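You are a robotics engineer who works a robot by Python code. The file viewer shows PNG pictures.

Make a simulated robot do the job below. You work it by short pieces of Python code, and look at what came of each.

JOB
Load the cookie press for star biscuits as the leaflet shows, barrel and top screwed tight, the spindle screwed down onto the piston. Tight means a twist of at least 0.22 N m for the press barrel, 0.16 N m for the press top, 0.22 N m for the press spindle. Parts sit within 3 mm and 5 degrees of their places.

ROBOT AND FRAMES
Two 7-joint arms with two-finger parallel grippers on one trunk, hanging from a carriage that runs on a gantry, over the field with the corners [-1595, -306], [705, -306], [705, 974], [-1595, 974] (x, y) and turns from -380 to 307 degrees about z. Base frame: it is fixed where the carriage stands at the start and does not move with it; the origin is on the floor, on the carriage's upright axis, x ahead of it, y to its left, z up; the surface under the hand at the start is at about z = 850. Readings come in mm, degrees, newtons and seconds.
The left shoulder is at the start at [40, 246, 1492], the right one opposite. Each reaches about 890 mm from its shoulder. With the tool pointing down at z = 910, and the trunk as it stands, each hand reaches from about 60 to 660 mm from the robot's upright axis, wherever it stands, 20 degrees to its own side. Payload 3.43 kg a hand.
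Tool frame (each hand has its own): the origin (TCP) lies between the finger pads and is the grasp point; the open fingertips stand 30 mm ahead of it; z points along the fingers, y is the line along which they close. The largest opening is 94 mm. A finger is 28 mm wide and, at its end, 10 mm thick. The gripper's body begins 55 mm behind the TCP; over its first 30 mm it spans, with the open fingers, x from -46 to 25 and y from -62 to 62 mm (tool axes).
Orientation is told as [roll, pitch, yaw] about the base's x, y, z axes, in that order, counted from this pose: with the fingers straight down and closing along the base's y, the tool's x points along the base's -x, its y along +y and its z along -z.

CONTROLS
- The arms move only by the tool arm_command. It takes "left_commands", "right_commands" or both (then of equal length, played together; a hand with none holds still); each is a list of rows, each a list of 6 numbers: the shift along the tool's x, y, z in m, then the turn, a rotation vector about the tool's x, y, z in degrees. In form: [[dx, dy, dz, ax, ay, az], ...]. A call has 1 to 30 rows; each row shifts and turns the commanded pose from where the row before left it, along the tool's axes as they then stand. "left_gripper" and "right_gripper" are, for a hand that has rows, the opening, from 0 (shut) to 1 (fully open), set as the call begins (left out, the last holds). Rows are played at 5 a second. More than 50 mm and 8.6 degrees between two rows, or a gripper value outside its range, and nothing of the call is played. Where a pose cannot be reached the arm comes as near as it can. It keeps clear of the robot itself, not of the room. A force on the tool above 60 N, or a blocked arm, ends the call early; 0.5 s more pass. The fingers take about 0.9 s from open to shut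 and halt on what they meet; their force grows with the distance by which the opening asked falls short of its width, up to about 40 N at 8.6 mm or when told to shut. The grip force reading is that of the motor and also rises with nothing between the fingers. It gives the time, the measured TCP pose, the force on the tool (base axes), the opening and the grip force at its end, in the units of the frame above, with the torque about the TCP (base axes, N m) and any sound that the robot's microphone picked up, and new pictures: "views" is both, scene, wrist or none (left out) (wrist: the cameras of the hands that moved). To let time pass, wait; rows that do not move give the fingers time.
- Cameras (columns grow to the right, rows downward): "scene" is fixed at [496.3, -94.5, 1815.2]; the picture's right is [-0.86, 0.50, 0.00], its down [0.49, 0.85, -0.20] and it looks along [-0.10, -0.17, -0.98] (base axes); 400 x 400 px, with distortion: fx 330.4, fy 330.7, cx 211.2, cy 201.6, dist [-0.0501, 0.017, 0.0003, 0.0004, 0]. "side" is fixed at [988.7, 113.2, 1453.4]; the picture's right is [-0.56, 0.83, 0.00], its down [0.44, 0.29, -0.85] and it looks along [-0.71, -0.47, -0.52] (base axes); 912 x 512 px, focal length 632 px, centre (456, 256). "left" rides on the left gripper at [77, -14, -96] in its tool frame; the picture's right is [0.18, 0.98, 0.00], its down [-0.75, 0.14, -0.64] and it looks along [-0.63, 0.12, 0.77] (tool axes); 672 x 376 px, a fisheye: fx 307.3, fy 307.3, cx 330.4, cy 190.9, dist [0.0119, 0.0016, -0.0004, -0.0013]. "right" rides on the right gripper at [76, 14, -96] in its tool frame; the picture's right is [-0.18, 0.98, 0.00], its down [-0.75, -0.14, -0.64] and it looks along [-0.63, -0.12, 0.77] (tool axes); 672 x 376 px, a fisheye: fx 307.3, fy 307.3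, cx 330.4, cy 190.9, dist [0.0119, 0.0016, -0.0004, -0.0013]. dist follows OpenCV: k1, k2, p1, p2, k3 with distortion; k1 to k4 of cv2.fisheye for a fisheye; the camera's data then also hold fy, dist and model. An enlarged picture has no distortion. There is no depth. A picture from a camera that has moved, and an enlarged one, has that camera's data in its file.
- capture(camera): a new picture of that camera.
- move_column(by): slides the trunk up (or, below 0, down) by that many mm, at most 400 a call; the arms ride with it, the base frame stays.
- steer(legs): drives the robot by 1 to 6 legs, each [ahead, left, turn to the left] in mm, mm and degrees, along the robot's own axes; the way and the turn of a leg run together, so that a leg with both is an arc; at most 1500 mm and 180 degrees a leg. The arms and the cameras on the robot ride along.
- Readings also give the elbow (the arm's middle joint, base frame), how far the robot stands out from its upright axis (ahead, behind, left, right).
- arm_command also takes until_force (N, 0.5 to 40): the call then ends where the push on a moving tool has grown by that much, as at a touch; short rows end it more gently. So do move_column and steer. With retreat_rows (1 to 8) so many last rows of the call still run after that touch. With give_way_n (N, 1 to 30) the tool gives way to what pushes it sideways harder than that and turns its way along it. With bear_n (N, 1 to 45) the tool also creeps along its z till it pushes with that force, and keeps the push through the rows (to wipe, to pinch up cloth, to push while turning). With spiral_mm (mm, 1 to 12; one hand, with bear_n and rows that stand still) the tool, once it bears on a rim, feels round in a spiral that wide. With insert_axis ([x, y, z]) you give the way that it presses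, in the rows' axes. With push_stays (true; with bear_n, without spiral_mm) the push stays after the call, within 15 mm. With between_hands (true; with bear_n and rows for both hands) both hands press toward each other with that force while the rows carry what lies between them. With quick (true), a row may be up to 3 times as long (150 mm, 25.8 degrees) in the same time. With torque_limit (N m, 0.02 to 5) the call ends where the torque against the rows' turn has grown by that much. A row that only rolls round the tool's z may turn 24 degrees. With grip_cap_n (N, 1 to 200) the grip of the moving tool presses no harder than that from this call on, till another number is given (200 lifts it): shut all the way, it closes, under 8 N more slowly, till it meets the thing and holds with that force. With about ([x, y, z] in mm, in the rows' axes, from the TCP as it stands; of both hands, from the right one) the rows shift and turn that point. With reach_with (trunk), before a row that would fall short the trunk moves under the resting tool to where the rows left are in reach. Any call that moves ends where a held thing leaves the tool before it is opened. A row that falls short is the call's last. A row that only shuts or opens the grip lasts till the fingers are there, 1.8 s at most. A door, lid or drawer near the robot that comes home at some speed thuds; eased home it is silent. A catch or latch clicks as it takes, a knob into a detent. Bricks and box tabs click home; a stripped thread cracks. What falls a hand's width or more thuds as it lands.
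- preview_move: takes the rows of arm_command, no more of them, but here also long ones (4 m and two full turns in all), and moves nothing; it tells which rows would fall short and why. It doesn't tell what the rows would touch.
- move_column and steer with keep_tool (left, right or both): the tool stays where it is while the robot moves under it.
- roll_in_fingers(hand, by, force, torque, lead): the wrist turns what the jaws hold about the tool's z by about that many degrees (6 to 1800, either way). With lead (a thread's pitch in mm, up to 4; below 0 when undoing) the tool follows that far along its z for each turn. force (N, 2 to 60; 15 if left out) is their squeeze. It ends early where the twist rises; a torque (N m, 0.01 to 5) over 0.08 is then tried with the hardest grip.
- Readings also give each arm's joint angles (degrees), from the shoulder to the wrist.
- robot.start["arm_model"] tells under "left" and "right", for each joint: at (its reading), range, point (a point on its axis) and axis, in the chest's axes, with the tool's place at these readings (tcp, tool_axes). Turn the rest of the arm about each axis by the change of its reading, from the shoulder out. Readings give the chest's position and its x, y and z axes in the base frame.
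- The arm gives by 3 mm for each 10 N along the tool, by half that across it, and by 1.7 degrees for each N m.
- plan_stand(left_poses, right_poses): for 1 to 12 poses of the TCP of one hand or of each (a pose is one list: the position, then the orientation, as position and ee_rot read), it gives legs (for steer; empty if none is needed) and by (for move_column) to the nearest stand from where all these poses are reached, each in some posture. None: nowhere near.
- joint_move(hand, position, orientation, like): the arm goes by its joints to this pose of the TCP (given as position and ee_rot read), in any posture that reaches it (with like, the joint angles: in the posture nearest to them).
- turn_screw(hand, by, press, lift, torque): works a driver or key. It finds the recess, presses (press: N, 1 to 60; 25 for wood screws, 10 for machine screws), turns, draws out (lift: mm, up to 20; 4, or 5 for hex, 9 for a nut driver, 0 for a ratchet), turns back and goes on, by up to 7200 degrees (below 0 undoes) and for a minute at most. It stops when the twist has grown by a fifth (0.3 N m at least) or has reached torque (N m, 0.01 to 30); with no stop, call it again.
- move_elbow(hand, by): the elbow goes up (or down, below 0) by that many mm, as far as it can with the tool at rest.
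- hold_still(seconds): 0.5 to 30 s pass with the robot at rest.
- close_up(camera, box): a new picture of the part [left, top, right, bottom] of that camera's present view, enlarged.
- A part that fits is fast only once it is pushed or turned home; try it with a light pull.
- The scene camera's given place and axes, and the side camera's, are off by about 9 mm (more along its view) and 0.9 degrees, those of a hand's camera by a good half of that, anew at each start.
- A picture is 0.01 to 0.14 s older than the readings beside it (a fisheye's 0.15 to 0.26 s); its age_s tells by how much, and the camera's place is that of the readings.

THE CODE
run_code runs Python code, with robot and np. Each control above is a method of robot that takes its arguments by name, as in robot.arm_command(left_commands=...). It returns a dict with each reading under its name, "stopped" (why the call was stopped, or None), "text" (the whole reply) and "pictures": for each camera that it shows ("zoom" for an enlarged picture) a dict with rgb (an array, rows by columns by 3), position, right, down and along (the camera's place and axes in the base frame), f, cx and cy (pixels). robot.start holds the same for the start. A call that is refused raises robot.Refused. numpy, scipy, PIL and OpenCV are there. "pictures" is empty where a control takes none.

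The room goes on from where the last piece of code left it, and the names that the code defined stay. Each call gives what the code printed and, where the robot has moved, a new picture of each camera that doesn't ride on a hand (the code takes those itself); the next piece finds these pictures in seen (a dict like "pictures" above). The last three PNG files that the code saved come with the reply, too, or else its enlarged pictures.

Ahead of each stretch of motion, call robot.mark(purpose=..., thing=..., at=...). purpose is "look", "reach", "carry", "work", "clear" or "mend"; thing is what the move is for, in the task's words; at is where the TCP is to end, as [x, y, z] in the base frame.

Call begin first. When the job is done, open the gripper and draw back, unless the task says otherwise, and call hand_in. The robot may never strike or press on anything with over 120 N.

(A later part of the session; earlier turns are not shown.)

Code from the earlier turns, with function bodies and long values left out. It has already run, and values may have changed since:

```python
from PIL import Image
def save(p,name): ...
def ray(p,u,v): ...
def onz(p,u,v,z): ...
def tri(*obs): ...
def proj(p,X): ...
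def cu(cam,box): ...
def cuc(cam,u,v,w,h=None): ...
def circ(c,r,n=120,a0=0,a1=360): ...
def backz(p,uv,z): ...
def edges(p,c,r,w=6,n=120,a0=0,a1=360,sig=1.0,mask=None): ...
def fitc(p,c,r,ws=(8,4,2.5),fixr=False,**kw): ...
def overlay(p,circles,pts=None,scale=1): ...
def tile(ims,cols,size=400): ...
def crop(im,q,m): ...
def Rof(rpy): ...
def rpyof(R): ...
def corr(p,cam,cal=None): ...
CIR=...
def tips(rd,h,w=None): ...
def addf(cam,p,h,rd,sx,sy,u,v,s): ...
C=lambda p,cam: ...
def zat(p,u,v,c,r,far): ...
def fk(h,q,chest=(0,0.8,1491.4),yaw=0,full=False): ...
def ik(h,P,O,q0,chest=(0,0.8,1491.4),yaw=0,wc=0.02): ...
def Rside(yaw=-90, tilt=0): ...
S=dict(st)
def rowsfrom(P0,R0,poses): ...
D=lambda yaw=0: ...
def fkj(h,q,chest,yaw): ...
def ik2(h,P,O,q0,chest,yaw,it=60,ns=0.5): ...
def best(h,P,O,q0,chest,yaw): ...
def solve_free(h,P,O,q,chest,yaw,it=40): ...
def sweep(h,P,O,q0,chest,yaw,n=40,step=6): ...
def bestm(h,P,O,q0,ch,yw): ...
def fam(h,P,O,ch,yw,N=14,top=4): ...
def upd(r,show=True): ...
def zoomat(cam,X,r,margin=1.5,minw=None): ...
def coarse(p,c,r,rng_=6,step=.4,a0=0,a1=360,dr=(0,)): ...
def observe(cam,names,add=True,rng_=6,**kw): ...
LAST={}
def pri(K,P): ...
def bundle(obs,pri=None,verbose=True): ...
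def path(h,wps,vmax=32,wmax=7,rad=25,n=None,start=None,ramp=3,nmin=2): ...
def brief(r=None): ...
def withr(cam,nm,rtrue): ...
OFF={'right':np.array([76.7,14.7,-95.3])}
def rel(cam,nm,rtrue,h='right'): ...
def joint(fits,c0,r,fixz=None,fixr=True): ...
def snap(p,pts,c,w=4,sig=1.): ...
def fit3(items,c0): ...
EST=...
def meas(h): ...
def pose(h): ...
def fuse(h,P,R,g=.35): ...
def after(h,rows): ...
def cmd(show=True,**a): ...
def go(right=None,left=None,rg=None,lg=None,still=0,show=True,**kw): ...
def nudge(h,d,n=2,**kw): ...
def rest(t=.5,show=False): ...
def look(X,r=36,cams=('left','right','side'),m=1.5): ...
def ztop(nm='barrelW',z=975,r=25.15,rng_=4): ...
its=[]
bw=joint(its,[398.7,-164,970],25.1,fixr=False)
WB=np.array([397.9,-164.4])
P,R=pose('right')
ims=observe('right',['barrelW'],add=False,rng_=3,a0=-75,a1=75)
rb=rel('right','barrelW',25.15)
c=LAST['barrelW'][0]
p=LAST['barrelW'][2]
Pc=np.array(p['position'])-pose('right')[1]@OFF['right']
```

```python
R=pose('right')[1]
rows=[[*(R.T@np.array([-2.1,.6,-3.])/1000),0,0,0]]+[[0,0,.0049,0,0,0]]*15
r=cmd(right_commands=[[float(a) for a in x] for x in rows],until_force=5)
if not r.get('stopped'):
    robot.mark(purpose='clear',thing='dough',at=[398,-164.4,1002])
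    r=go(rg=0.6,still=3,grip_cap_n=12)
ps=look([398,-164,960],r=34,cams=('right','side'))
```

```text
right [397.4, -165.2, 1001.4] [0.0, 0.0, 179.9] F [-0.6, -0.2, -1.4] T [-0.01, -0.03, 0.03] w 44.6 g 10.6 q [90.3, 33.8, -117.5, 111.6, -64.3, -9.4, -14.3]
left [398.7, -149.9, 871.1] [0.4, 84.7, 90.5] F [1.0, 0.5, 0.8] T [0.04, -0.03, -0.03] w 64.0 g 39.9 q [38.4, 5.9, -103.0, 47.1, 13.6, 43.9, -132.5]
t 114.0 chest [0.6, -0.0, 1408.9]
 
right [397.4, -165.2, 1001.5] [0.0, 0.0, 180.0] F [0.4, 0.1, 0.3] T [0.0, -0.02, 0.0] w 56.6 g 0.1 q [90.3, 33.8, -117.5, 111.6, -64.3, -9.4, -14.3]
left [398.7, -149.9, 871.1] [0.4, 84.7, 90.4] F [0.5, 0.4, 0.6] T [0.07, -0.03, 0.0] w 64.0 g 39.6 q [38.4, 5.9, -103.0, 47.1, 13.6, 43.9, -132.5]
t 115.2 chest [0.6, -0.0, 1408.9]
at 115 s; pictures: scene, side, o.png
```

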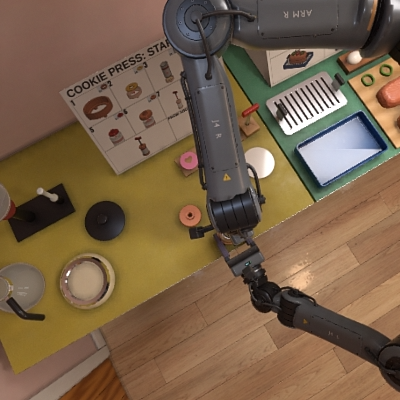

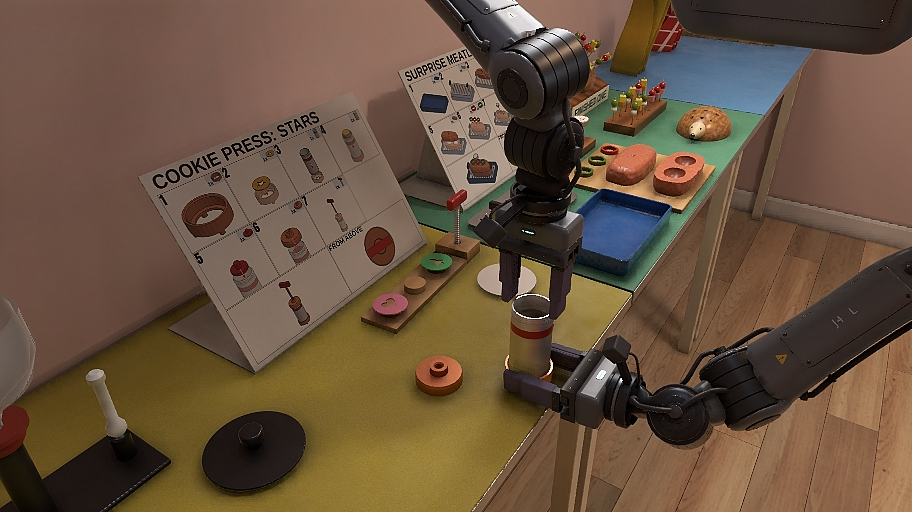

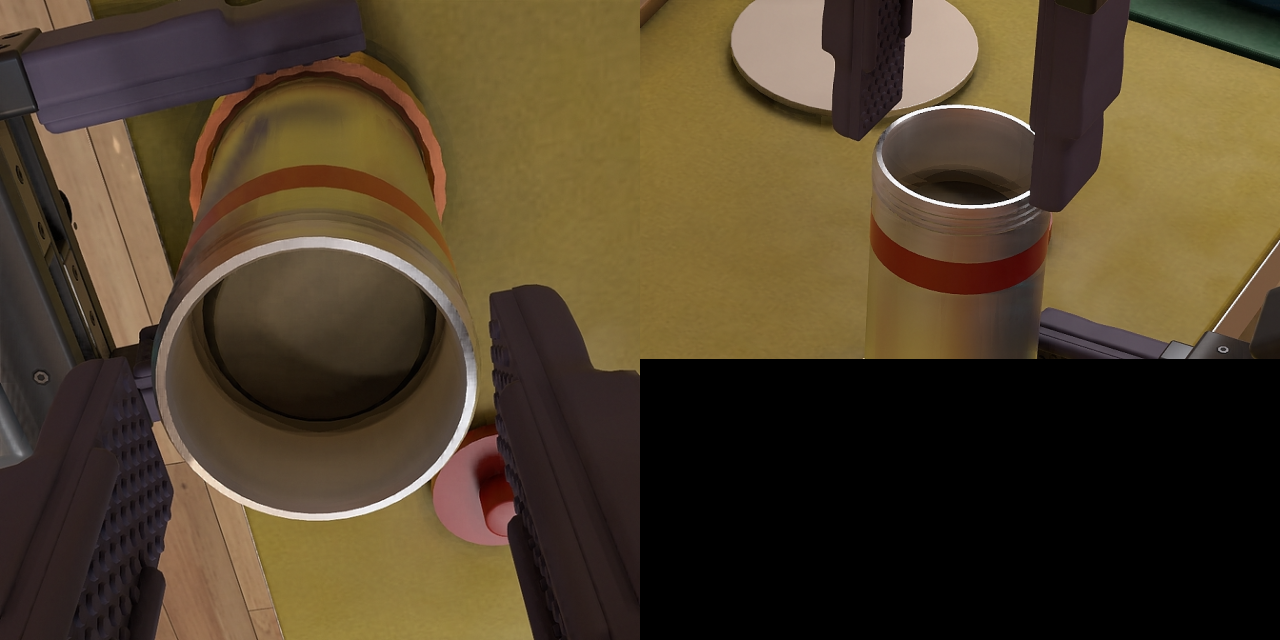

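```python
CIR['barrelW']=np.array([397.6,-164.5,969.7,25.15])
ims=observe('right',['barrelW'],add=False,rng_=3);print(rel('right','barrelW',25.15),withr('right','barrelW',25.15),EST['right'][0])
pc_=CIR['piston'][:3]
robot.mark(purpose='reach',thing='piston',at=[float(pc_[0]),float(pc_[1]),894.5])
P,R=pose('right')
r=go(right=path('right',[([P[0],P[1],1016],R),([pc_[0],pc_[1],1012],D(160)),([pc_[0],pc_[1],895],D(160))],vmax=30,rad=22),rg=0.36,still=2)
ims=observe('right',['piston'],add=False,rng_=3);print(rel('right','piston',23.71),EST['right'][0])
ims.append(np.array(zoomat('left',pc_+[0,0,8],35)['rgb']))
Image.fromarray(tile(ims,2,640)).save('o.png')
```

```text
barrelW right [ 398.38 -163.19  969.7 ] 25.42 d [0.78 1.31 0.  ] 120 0.0 True
[  0.34   0.21 -31.44] [ 399.15 -163.34  971.06] [ 397.12 -164.71 1001.55]
 
right [284.3, -207.2, 895.0] [0.4, -0.2, 159.9] F [-0.3, 0.4, -1.3] T [-0.02, 0.02, -0.01] w 35.4 g 0.1 q [75.0, 41.1, -125.3, 117.4, -52.9, -29.4, 0.1]
left [398.6, -150.3, 871.1] [0.4, 84.7, 90.4] F [0.4, -0.8, 0.7] T [0.0, -0.01, -0.02] w 64.0 g 40.1 q [38.6, 6.1, -103.1, 47.7, 13.7, 43.5, -132.4]
t 118.3 chest [0.4, -0.2, 1409.0]
piston right [ 283.55 -205.97  856.62] 24.06 d [-1.14  1.46  0.  ] 85 0.03 True
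[  0.58  -0.09 -38.05] [ 284.55 -207.35  895.  ]
at 118 s; pictures: scene, side, o.png
```

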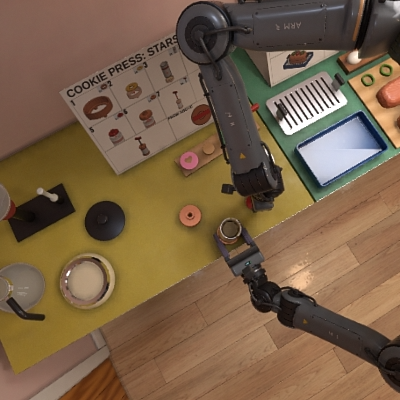

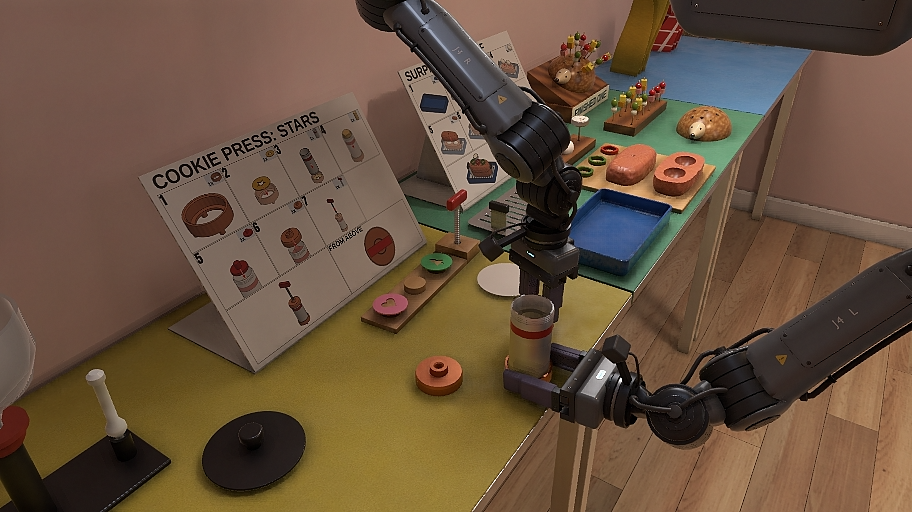

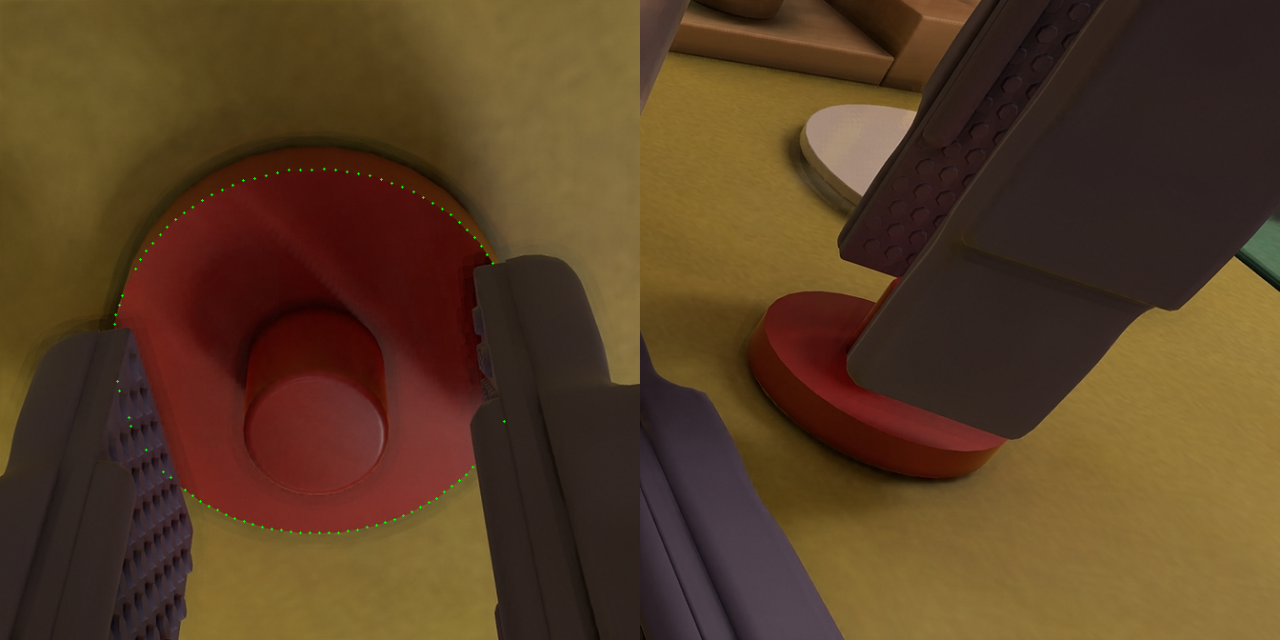

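```python
P,R=pose('right')
r=go(rg=0,still=5,grip_cap_n=15)
robot.mark(purpose='carry',thing='piston',at=[397.3,-164.5,1001.5])
P,R=pose('right')
if 13<S['right_width']<18 and S['right_gripper_force']>8:
    r=go(right=path('right',[([P[0],P[1],1036],D(160)),([397,-164.5,1036],D(165)),([397,-164.5,1022],D(165))],vmax=30,rad=18),still=2)
P,R=pose('right')
CIR['held']=np.array([P[0],P[1],P[2]-38,23.75])
ims=observe('right',['held'],add=False,rng_=2.5);rp=rel('right','held',23.71);print(rp)
ims+=observe('right',['barrelW'],add=False,rng_=2.5,a0=-95,a1=55);rb=rel('right','barrelW',25.15);print(rb,'barrel-piston',rb-rp)
ims+=observe('side',['held','barrelW'],add=False,rng_=2.5)
Image.fromarray(tile(ims,2,700)).save('o.png')
```

```text
right [285.5, -207.4, 896.7] [0.4, -0.1, 159.9] F [-0.5, -0.3, -0.1] T [0.0, 0.02, 0.01] w 15.1 g 12.3 q [75.0, 41.2, -125.2, 117.3, -52.9, -29.4, 0.0]
left [398.7, -150.3, 871.1] [0.4, 84.7, 90.4] F [-0.3, -1.2, 0.7] T [0.04, -0.05, -0.02] w 64.0 g 40.0 q [38.6, 6.1, -103.1, 47.7, 13.7, 43.6, -132.4]
t 121.2 chest [0.4, -0.2, 1409.0]
 
right [396.8, -163.5, 1023.1] [-0.2, -0.2, 164.9] F [-0.2, 0.5, 0.2] T [0.02, 0.0, -0.02] w 15.1 g 12.1 q [91.4, 35.1, -115.0, 113.7, -67.0, -8.3, 1.8]
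left [398.8, -149.9, 871.1] [0.4, 84.7, 90.4] F [-0.8, -0.1, 0.2] T [0.04, -0.01, -0.01] w 64.0 g 39.1 q [38.5, 5.9, -103.0, 47.1, 13.7, 43.9, -132.4]
t 124.4 chest [-0.0, 0.5, 1408.2]
held right [ 399.24 -165.15  984.38] 23.37 d [ 2.31 -1.    0.  ] 45 0.05 False
[  2.07  -0.49 -40.06]
barrelW right [ 397.16 -163.71  969.7 ] 25.39 d [-0.44  0.79  0.  ] 109 0.01 True
[  1.56   0.15 -51.32] barrel-piston [ -0.5    0.65 -11.26]
held side [ 398.9  -163.21  984.38] 23.63 d [1.97 0.94 0.  ] 80 0.06 True
barrelW side [ 397.85 -164.25  969.7 ] 25.15 d [0.25 0.25 0.  ] 76 0.04 True
at 124 s; pictures: scene, side, o.png
```

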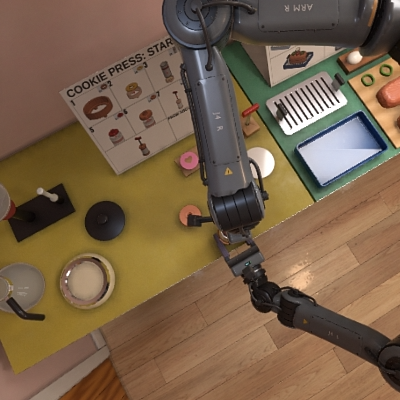

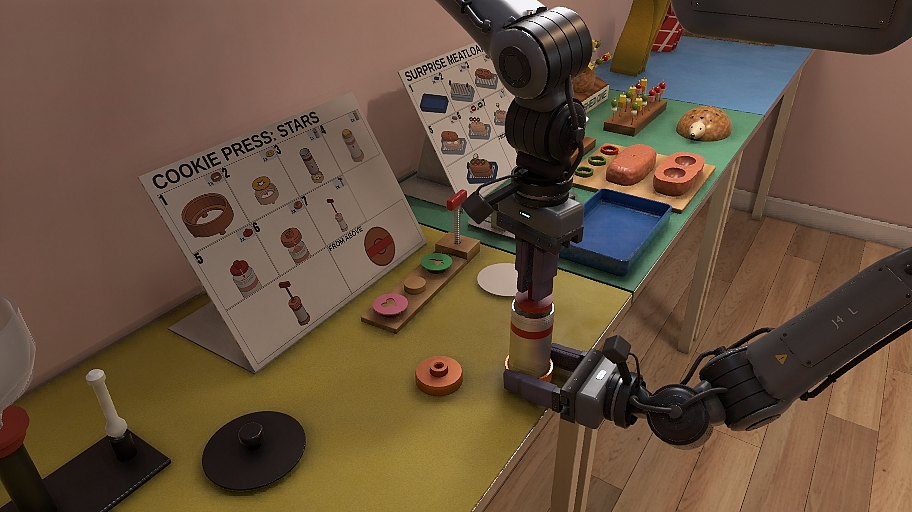

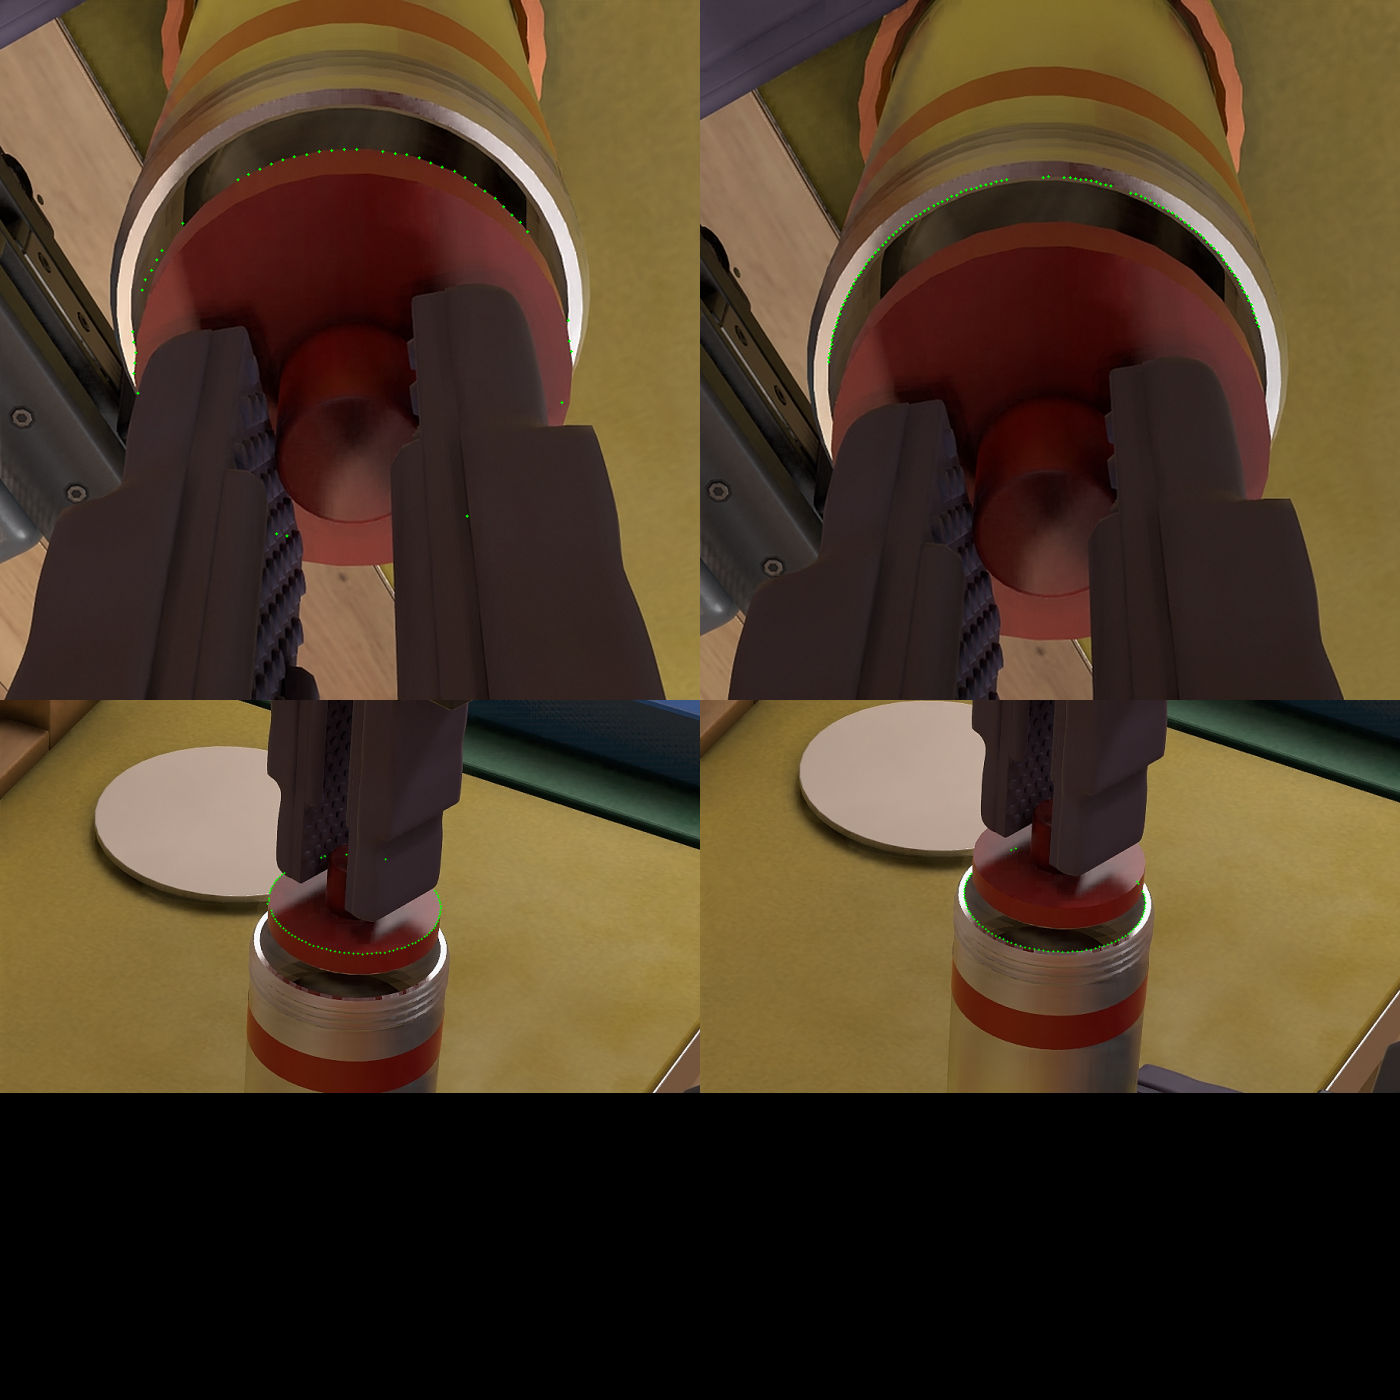

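```python
R=pose('right')[1]
rows=[[*(R.T@np.array([.8,.1,-2.])/1000),0,0,0]]+[[0,0,.0025,0,0,0]]*8
r=cmd(right_commands=[[float(a) for a in x] for x in rows],until_force=3)
if not r.get('stopped'):
    robot.mark(purpose='clear',thing='piston',at=[397.8,-164.4,1000.5])
    r=go(rg=0.24,still=3)
ps=look([398,-164,965],r=34,cams=('right','side'))
```

```text
right [397.5, -164.0, 1000.7] [-0.2, -0.2, 164.9] F [0.1, 0.2, -0.4] T [0.0, -0.01, 0.03] w 15.1 g 11.9 q [88.9, 34.5, -115.9, 111.4, -65.2, -10.1, 0.0]
left [398.7, -149.9, 871.1] [0.4, 84.7, 90.4] F [-0.1, -0.2, -0.8] T [0.04, 0.01, -0.01] w 64.0 g 39.5 q [38.5, 5.9, -103.0, 47.1, 13.7, 43.9, -132.4]
t 126.6 chest [-0.0, 0.5, 1408.2]
 
right [397.7, -163.6, 1000.7] [-0.2, -0.1, 164.9] F [1.8, 0.4, 0.4] T [0.0, -0.07, -0.02] w 21.9 g 0.2 q [88.9, 34.5, -115.9, 111.4, -65.1, -10.1, 0.0]
left [398.7, -150.0, 871.1] [0.2, 84.8, 90.2] F [-0.9, -0.1, -1.0] T [0.03, 0.01, -0.01] w 64.0 g 40.6 q [38.5, 5.9, -103.1, 47.1, 13.7, 43.8, -132.4]
t 127.8 chest [-0.0, 0.6, 1408.2]
at 128 s; pictures: scene, side, o.png
```

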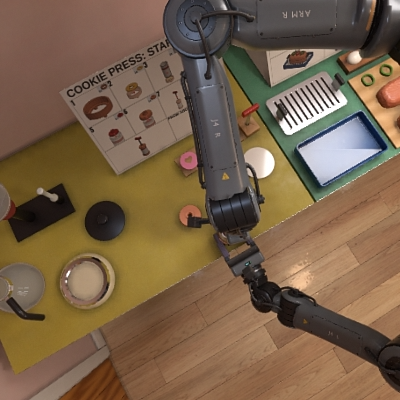

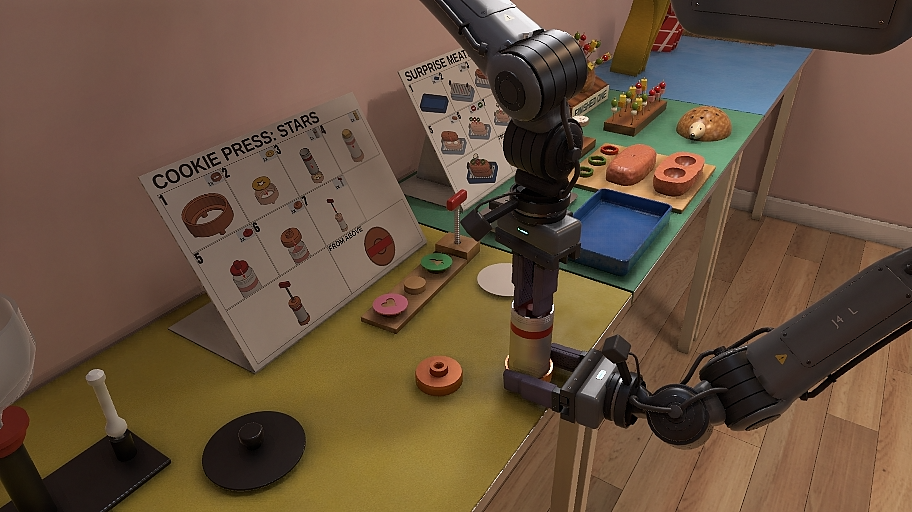

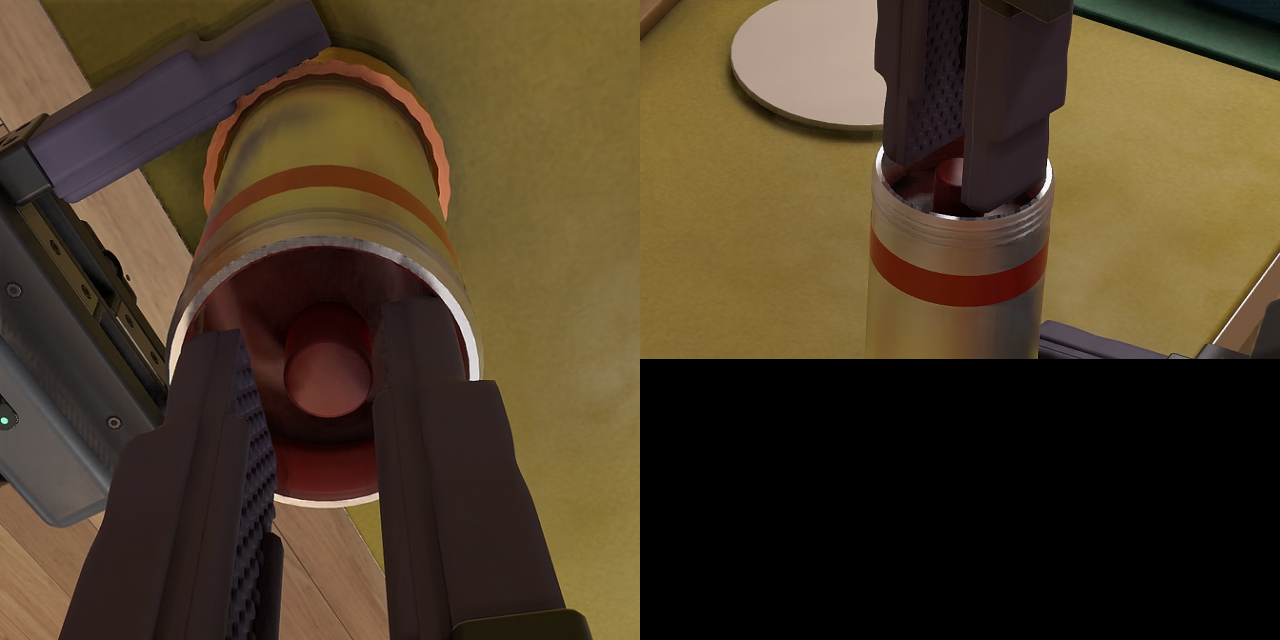

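```python
robot.mark(purpose='clear',thing='piston',at=[397.8,-164.4,1016])
r=nudge('right',[0,0,15],n=2)
tc=CIR['top'][:3]
robot.mark(purpose='reach',thing='press top',at=[float(tc[0]),float(tc[1]),882.5])
r=go(right=path('right',[([tc[0],tc[1],1016],D(165)),([tc[0],tc[1],883],D(165))],vmax=30,rad=35),rg=0.86,still=2)
ims=observe('right',['top'],add=False,rng_=3);print(rel('right','top',31.0),EST['right'][0])
ims.append(np.array(zoomat('left',tc,45)['rgb']))
ims.append(np.array(zoomat('side',[398,-164,965],36)['rgb']))
ims.append(np.array(zoomat('scene',[398,-164,965],36)['rgb']))
Image.fromarray(tile(ims,2,640)).save('o.png')
```

```text
right [397.0, -164.1, 1015.5] [-0.2, -0.1, 164.9] F [0.2, 0.9, -0.4] T [0.0, 0.01, -0.01] w 22.1 g 0.0 q [90.4, 35.1, -114.9, 113.0, -66.8, -8.9, 1.1]
left [398.7, -150.0, 871.1] [0.5, 84.9, 90.5] F [0.3, -0.1, 0.0] T [0.0, -0.03, 0.01] w 64.0 g 39.7 q [38.5, 5.9, -103.0, 47.1, 13.7, 43.9, -132.4]
t 128.6 chest [-0.0, 0.5, 1408.2]
 
right [468.7, -263.6, 883.7] [0.0, 0.1, 165.2] F [-0.1, 0.8, 0.3] T [0.01, -0.02, 0.02] w 80.4 g 0.1 q [78.4, 36.2, -122.0, 84.1, -50.4, -5.7, -26.6]
left [398.7, -149.9, 871.1] [0.5, 84.9, 90.5] F [0.0, 1.2, 0.9] T [0.04, -0.01, 0.02] w 64.0 g 39.7 q [38.5, 5.9, -103.0, 47.2, 13.7, 43.8, -132.4]
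t 131.5 chest [-0.0, 0.5, 1407.8]
top right [ 467.76 -263.68  864.92] 31.32 d [-1.4   0.45  0.  ] 119 0.03 True
[  0.51   0.57 -17.52] [ 469.   -263.94  883.25]
at 132 s; pictures: scene, side, o.png
```

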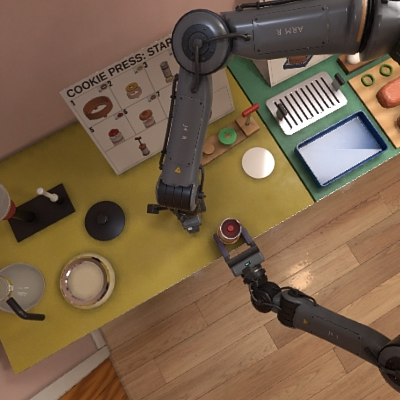

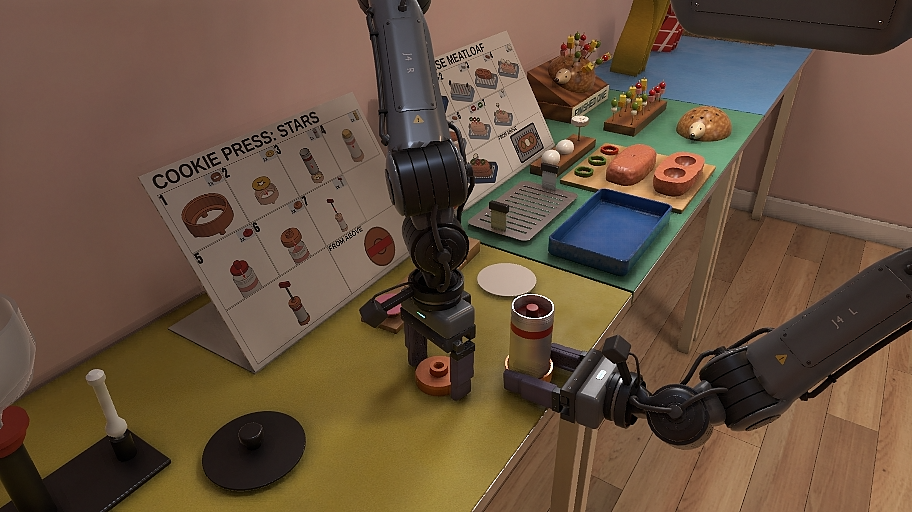

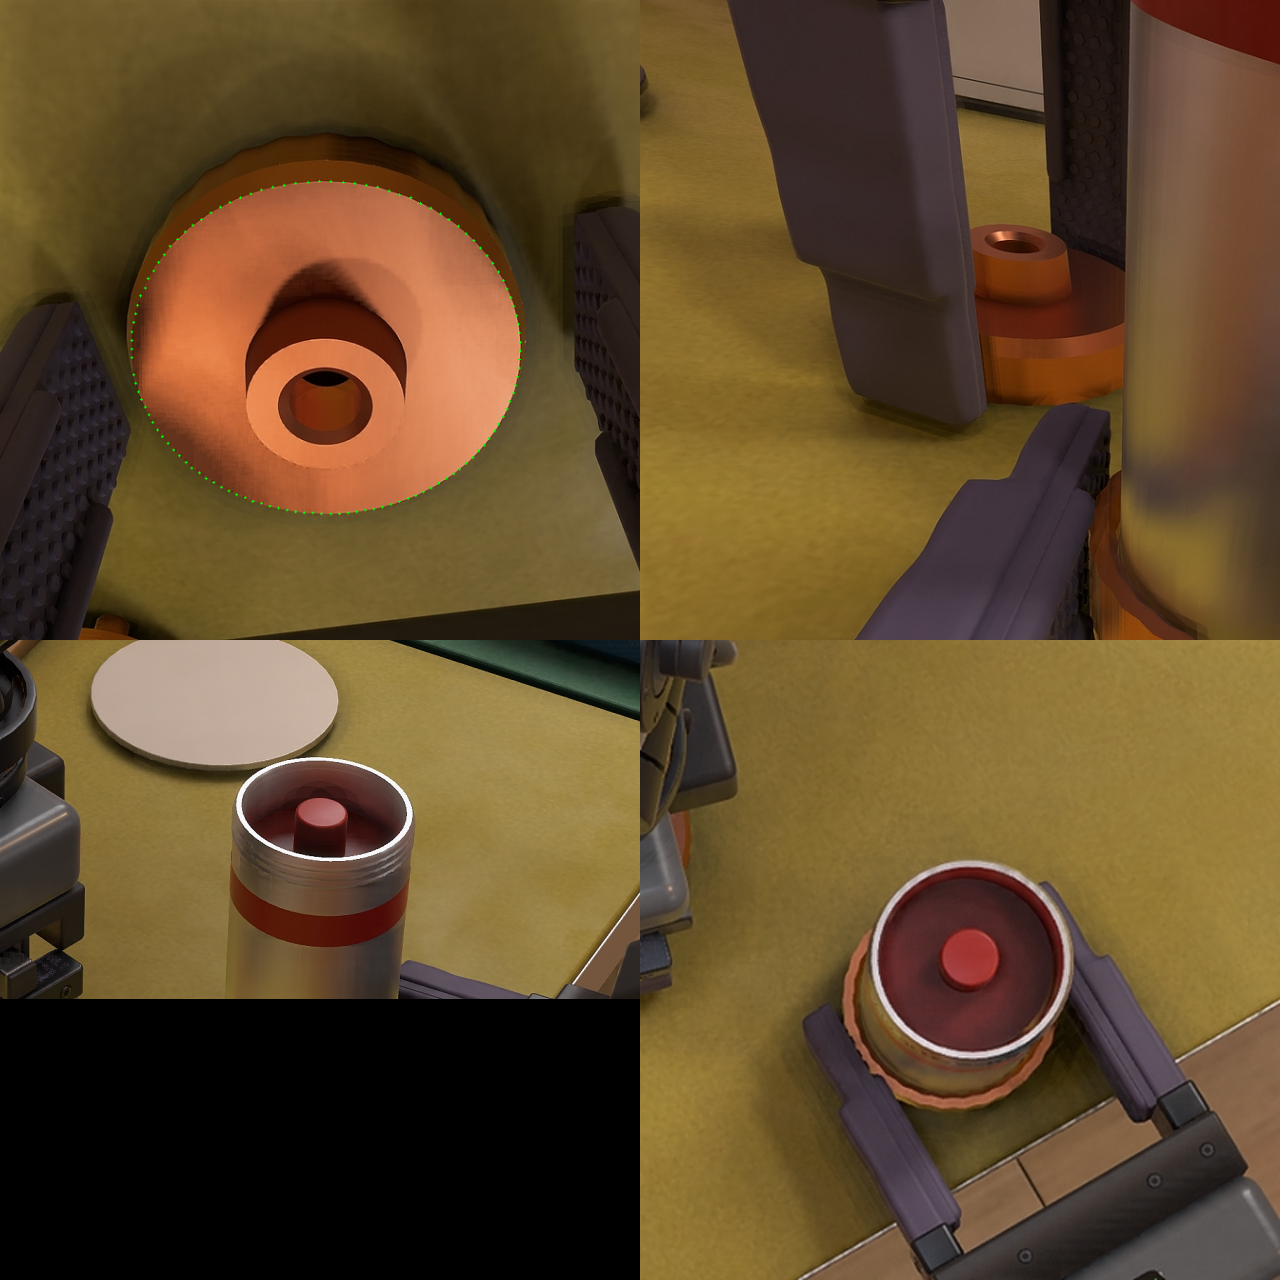

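```python
def tri_circle(X,r,cams=('side','scene'),rng_=3,zr=None):
    its=[]
    for cam in cams:
        pc=corr(zoomat(cam,X,max(r,27)),cam);c,r_=coarse(pc,X,r,rng_,.25);c,r_,E,m=fitc(pc,c,r,ws=(2,1.5));its.append((pc,E))
    return joint(its,X,r,fixr=False)
bw=tri_circle([397.8,-164.3,969.7],25.1);print('rim',bw)
print('knob',tri_circle([397.8,-164.3,968],7))
P,R=pose('right')
r=go(right=[(P+[0.4,0.6,0],D(165))],rg=0,still=4,grip_cap_n=25)
ims=observe('right',['top'],add=False,rng_=3);rt=rel('right','top',31.0);print(rt)
robot.mark(purpose='carry',thing='press top',at=[397.6,-164.4,998])
P,R=pose('right')
if 60<S['right_width']<67 and S['right_gripper_force']>10:
    r=go(right=path('right',[([P[0],P[1],1024],D(165)),([397.3,-164.4,1024],D(180)),([397.3,-164.4,1008],D(180))],vmax=30,rad=18),still=2)
P,R=pose('right');print(P)
CIR['held']=np.array([P[0],P[1],P[2]-18,31.0])
ims=observe('right',['held'],add=False,rng_=2.5);rp=rel('right','held',31.0);print(rp)
ims+=observe('side',['held'],add=False,rng_=2.5)
Image.fromarray(tile(ims,2,700)).save('o.png')
```

```text
rim [ 397.55 -164.35  969.51   25.13]
knob [ 397.22 -165.03  967.48    7.43]
 
right [468.5, -263.4, 883.0] [0.0, 0.2, 164.7] F [0.6, 0.8, -0.1] T [-0.02, 0.01, -0.05] w 63.7 g 22.9 q [78.3, 36.0, -121.8, 84.0, -50.5, -5.8, -26.1]
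left [398.7, -149.9, 871.1] [0.3, 84.9, 90.4] F [-0.2, 0.7, 0.1] T [0.02, 0.02, 0.04] w 64.0 g 39.5 q [38.5, 5.9, -103.0, 47.2, 13.7, 43.8, -132.4]
t 132.7 chest [-0.0, 0.5, 1407.8]
top right [ 467.42 -262.83  864.92] 31.53 d [-1.74  1.3   0.  ] 117 0.03 True
[ -0.1    0.02 -17.87]
 
right [397.4, -164.4, 1007.9] [0.1, -0.3, 180.0] F [-0.4, 0.6, -0.5] T [-0.01, 0.01, -0.01] w 63.7 g 22.6 q [91.7, 33.9, -117.9, 112.5, -64.5, -8.5, -13.6]
left [398.7, -150.0, 871.1] [0.3, 84.9, 90.4] F [0.6, -1.0, 0.1] T [0.02, -0.01, 0.03] w 64.0 g 39.7 q [38.7, 6.2, -103.1, 47.8, 13.7, 43.5, -132.4]
t 135.8 chest [-0.9, 0.8, 1407.2]
[ 397.33 -164.4  1007.97]
held right [ 395.87 -165.88  989.97] 31.1 d [-1.47 -1.48  0.  ] 116 0.05 True
[ -0.15  -0.44 -17.76]
held side [ 397.45 -165.01  989.97] 31.17 d [ 0.12 -0.61  0.  ] 89 0.08 True
at 136 s; pictures: scene, side, o.png
```

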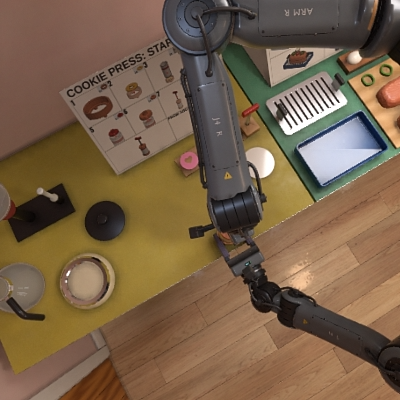

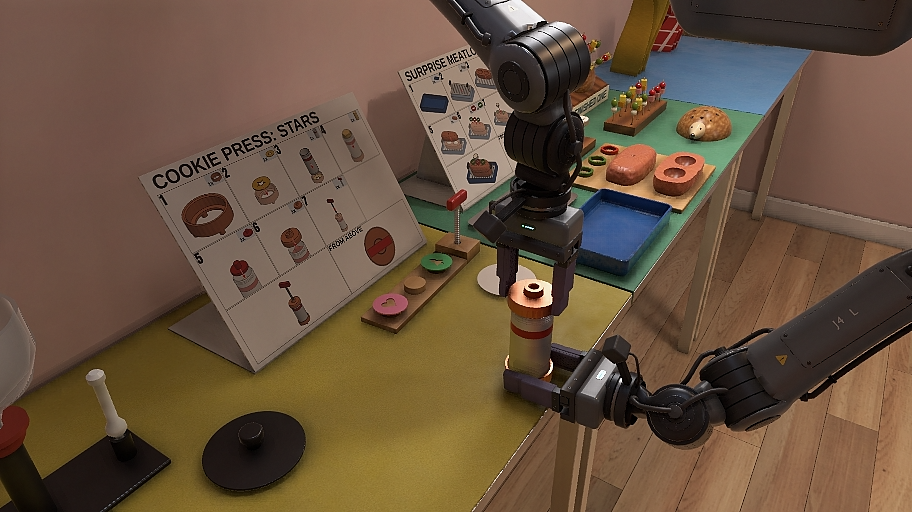

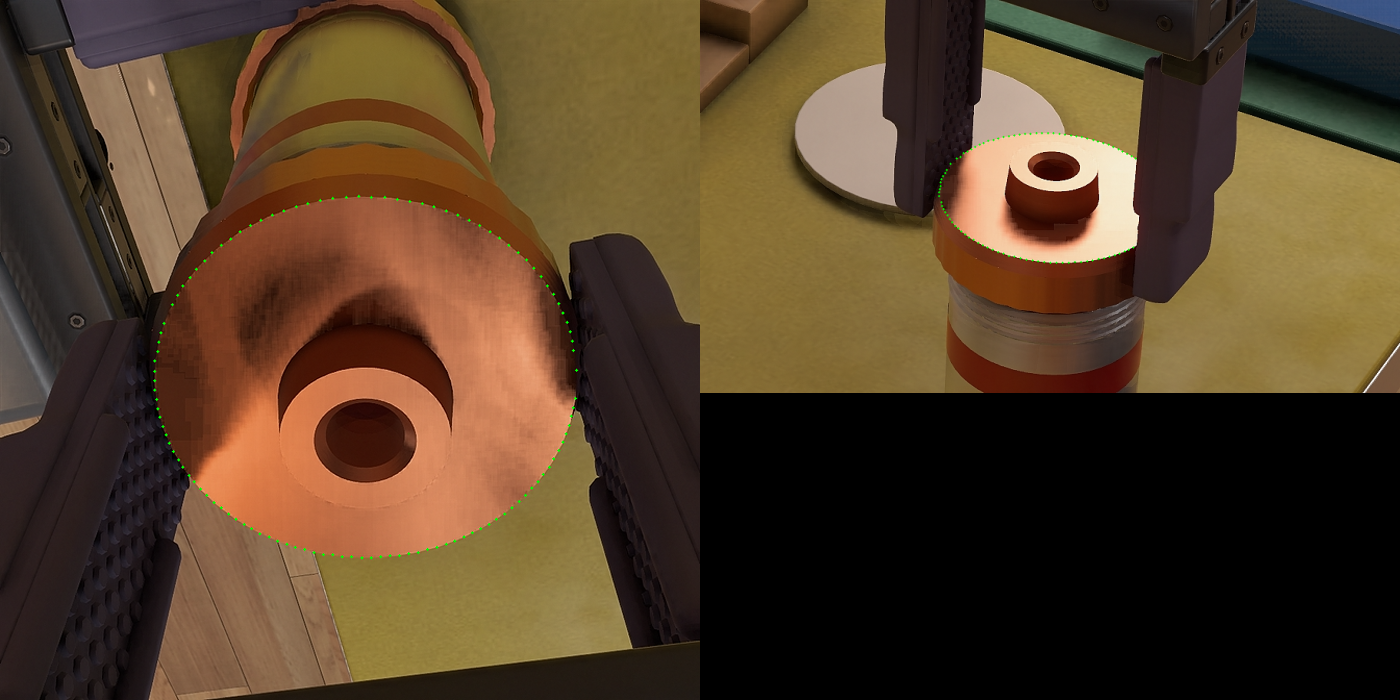

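```python
R=pose('right')[1]
rows=[[*(R.T@np.array([.3,.6,-2.5])/1000),0,0,0]]+[[0,0,.0017,0,0,0]]*10
r=cmd(right_commands=[[float(a) for a in x] for x in rows],until_force=5)
def zside(z,r,axis=(397.9,-164.25),rng_=4):
    p=corr(zoomat('side',[*axis,z],38),'side');c,r_=coarse(p,[*axis,z],r,rng_,.3);c,r_,E,m=fitc(p,c,r,ws=(3,2))
    o=p['position'];d=c-o;t=((np.array(axis)-o[:2])@d[:2])/(d[:2]@d[:2]);print('side:',o+t*d,round(r_*t,2),round(m,2),len(E));return overlay(p,[],E)
im=zside(pose('right')[0][2]-18,31.1)
Image.fromarray(im).save('o.png')
```

```text
stopped in row 6 (right hand): the force on the tool changed by as much as was asked; the commanded pose now lies on the row's line, as far along as the tool got STOP stopped in row 6 (right hand): the force on the tool changed by as much as was asked; the commanded pose now lies on the row's line, as far along as the tool got
right [399.0, -163.9, 999.2] [0.0, -0.3, 180.0] F [-1.2, -0.5, -0.3] T [0.15, 0.01, -0.03] w 63.7 g 22.7 q [90.8, 33.5, -118.1, 111.5, -63.9, -9.0, -14.1]
left [398.7, -149.8, 871.1] [0.5, 84.8, 90.7] F [0.5, -0.9, -0.4] T [-0.15, 0.03, 0.04] w 64.0 g 39.8 q [38.7, 6.2, -103.1, 47.9, 13.7, 43.5, -132.4]
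t 137.5 chest [-0.9, 0.9, 1407.2]
side: [ 397.84 -164.13  981.84] 31.03 0.06 91
at 138 s; pictures: scene, side, o.png
```

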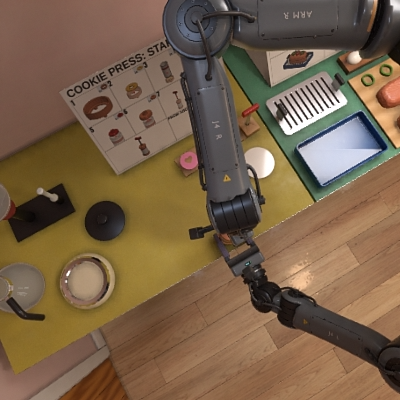

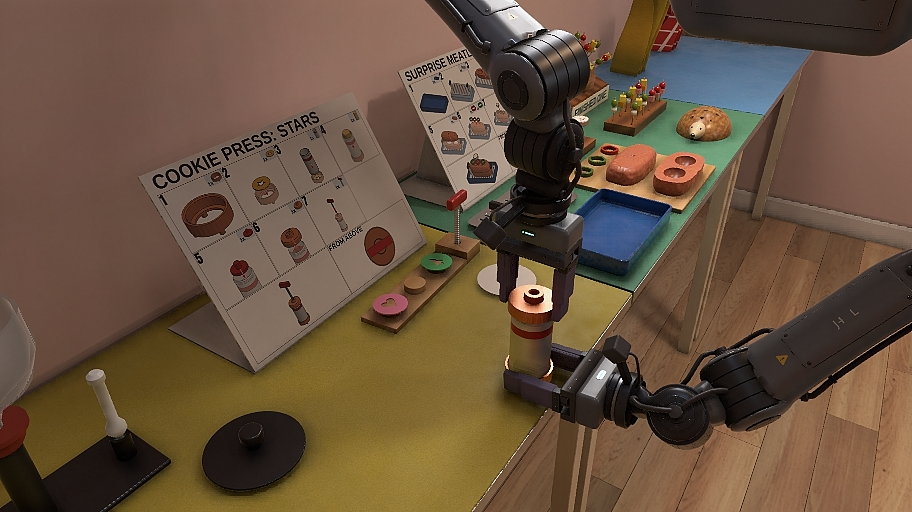

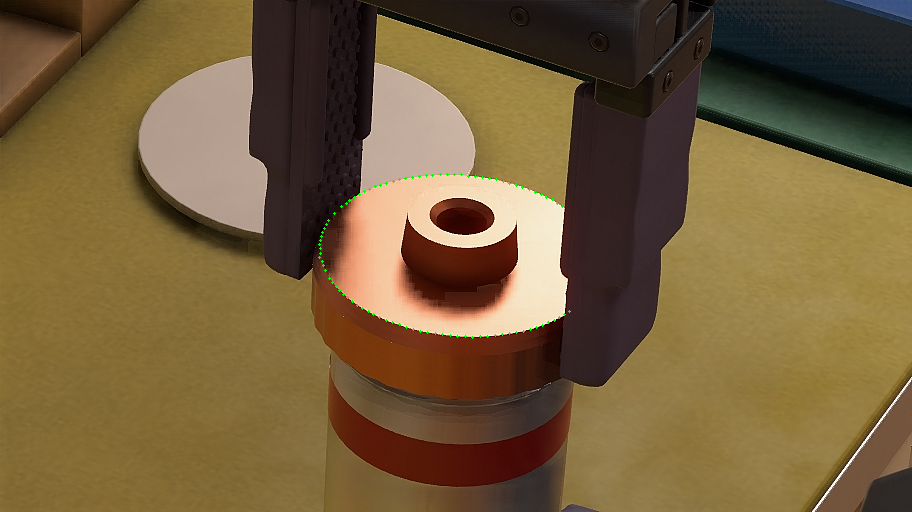

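```python
robot.mark(purpose='work',thing='press top',at=[397.8,-164.2,990])
r=upd(robot.roll_in_fingers(hand='right',by=1100,force=20,torque=0.25,lead=4),False);print(r['text']);EST['right']=meas('right')
im=zside(973,31.1,rng_=5)
CIR['topW']=np.array([397.8,-164.2,973,31.0])
ims=observe('right',['topW'],add=False,rng_=4);print(rel('right','topW',31.0),withr('right','topW',31.0))
Image.fromarray(tile([im]+ims,2,800)).save('o.png')
```

```text
time_s: 192.7
left_position: [398.7, -150.1, 871.1]
left_ee_rot: [0.5, 84.9, 90.5]
left_ft_force: [-0.1, -0.3, 0.5]
left_mean force: [0.05, -0.17, 0.08]
left_wrist_torque: [-0.03, -0.02, -0.03]
left_width: 64.0
left_gripper_force: 39.3
left_joint angles: [38.6, 6.2, -103.1, 47.8, 13.7, 43.5, -132.4]
left_elbow: [245.8, 252.1, 1137.2]
right_position: [397.8, -164.5, 993.7]
right_ee_rot: [0.0, -0.1, 178.1]
right_ft_force: [-0.5, -0.3, 1.0]
right_mean force: [-0.1, 0.17, 0.2]
right_wrist_torque: [-0.02, -0.01, -0.01]
right_width: 79.6
right_gripper_force: 0.0
right_joint angles: [72.7, 37.7, -95.3, 108.7, -79.1, -17.9, -18.0]
right_elbow: [312.6, -430.8, 1319.1]
trunk travel left (down, up): [-640.0, 141.0]
robot x, y, heading: [3.7, 0.1, 0.1]
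stands out: [502.0, 94.0, 332.0, 496.0]
chest position: [-0.9, 0.8, 1407.2]
chest axes: [[1.0, 0.0, 0.0], [0.0, 1.0, 0.0], [0.0, 0.0, 1.0]]
fingers rolled: 714.0
strokes: 7
stopped: the twist at the wrist rose to the torque asked for
side: [ 397.99 -164.44  974.01] 31.0 0.01 109
topW right [ 396.94 -163.54  973.  ] 31.7 d [-0.86  0.66  0.  ] 120 0.02 True
[  0.23   0.04 -18.81] [ 398.59 -163.92  975.63]
at 193 s; pictures: scene, side, o.png
```

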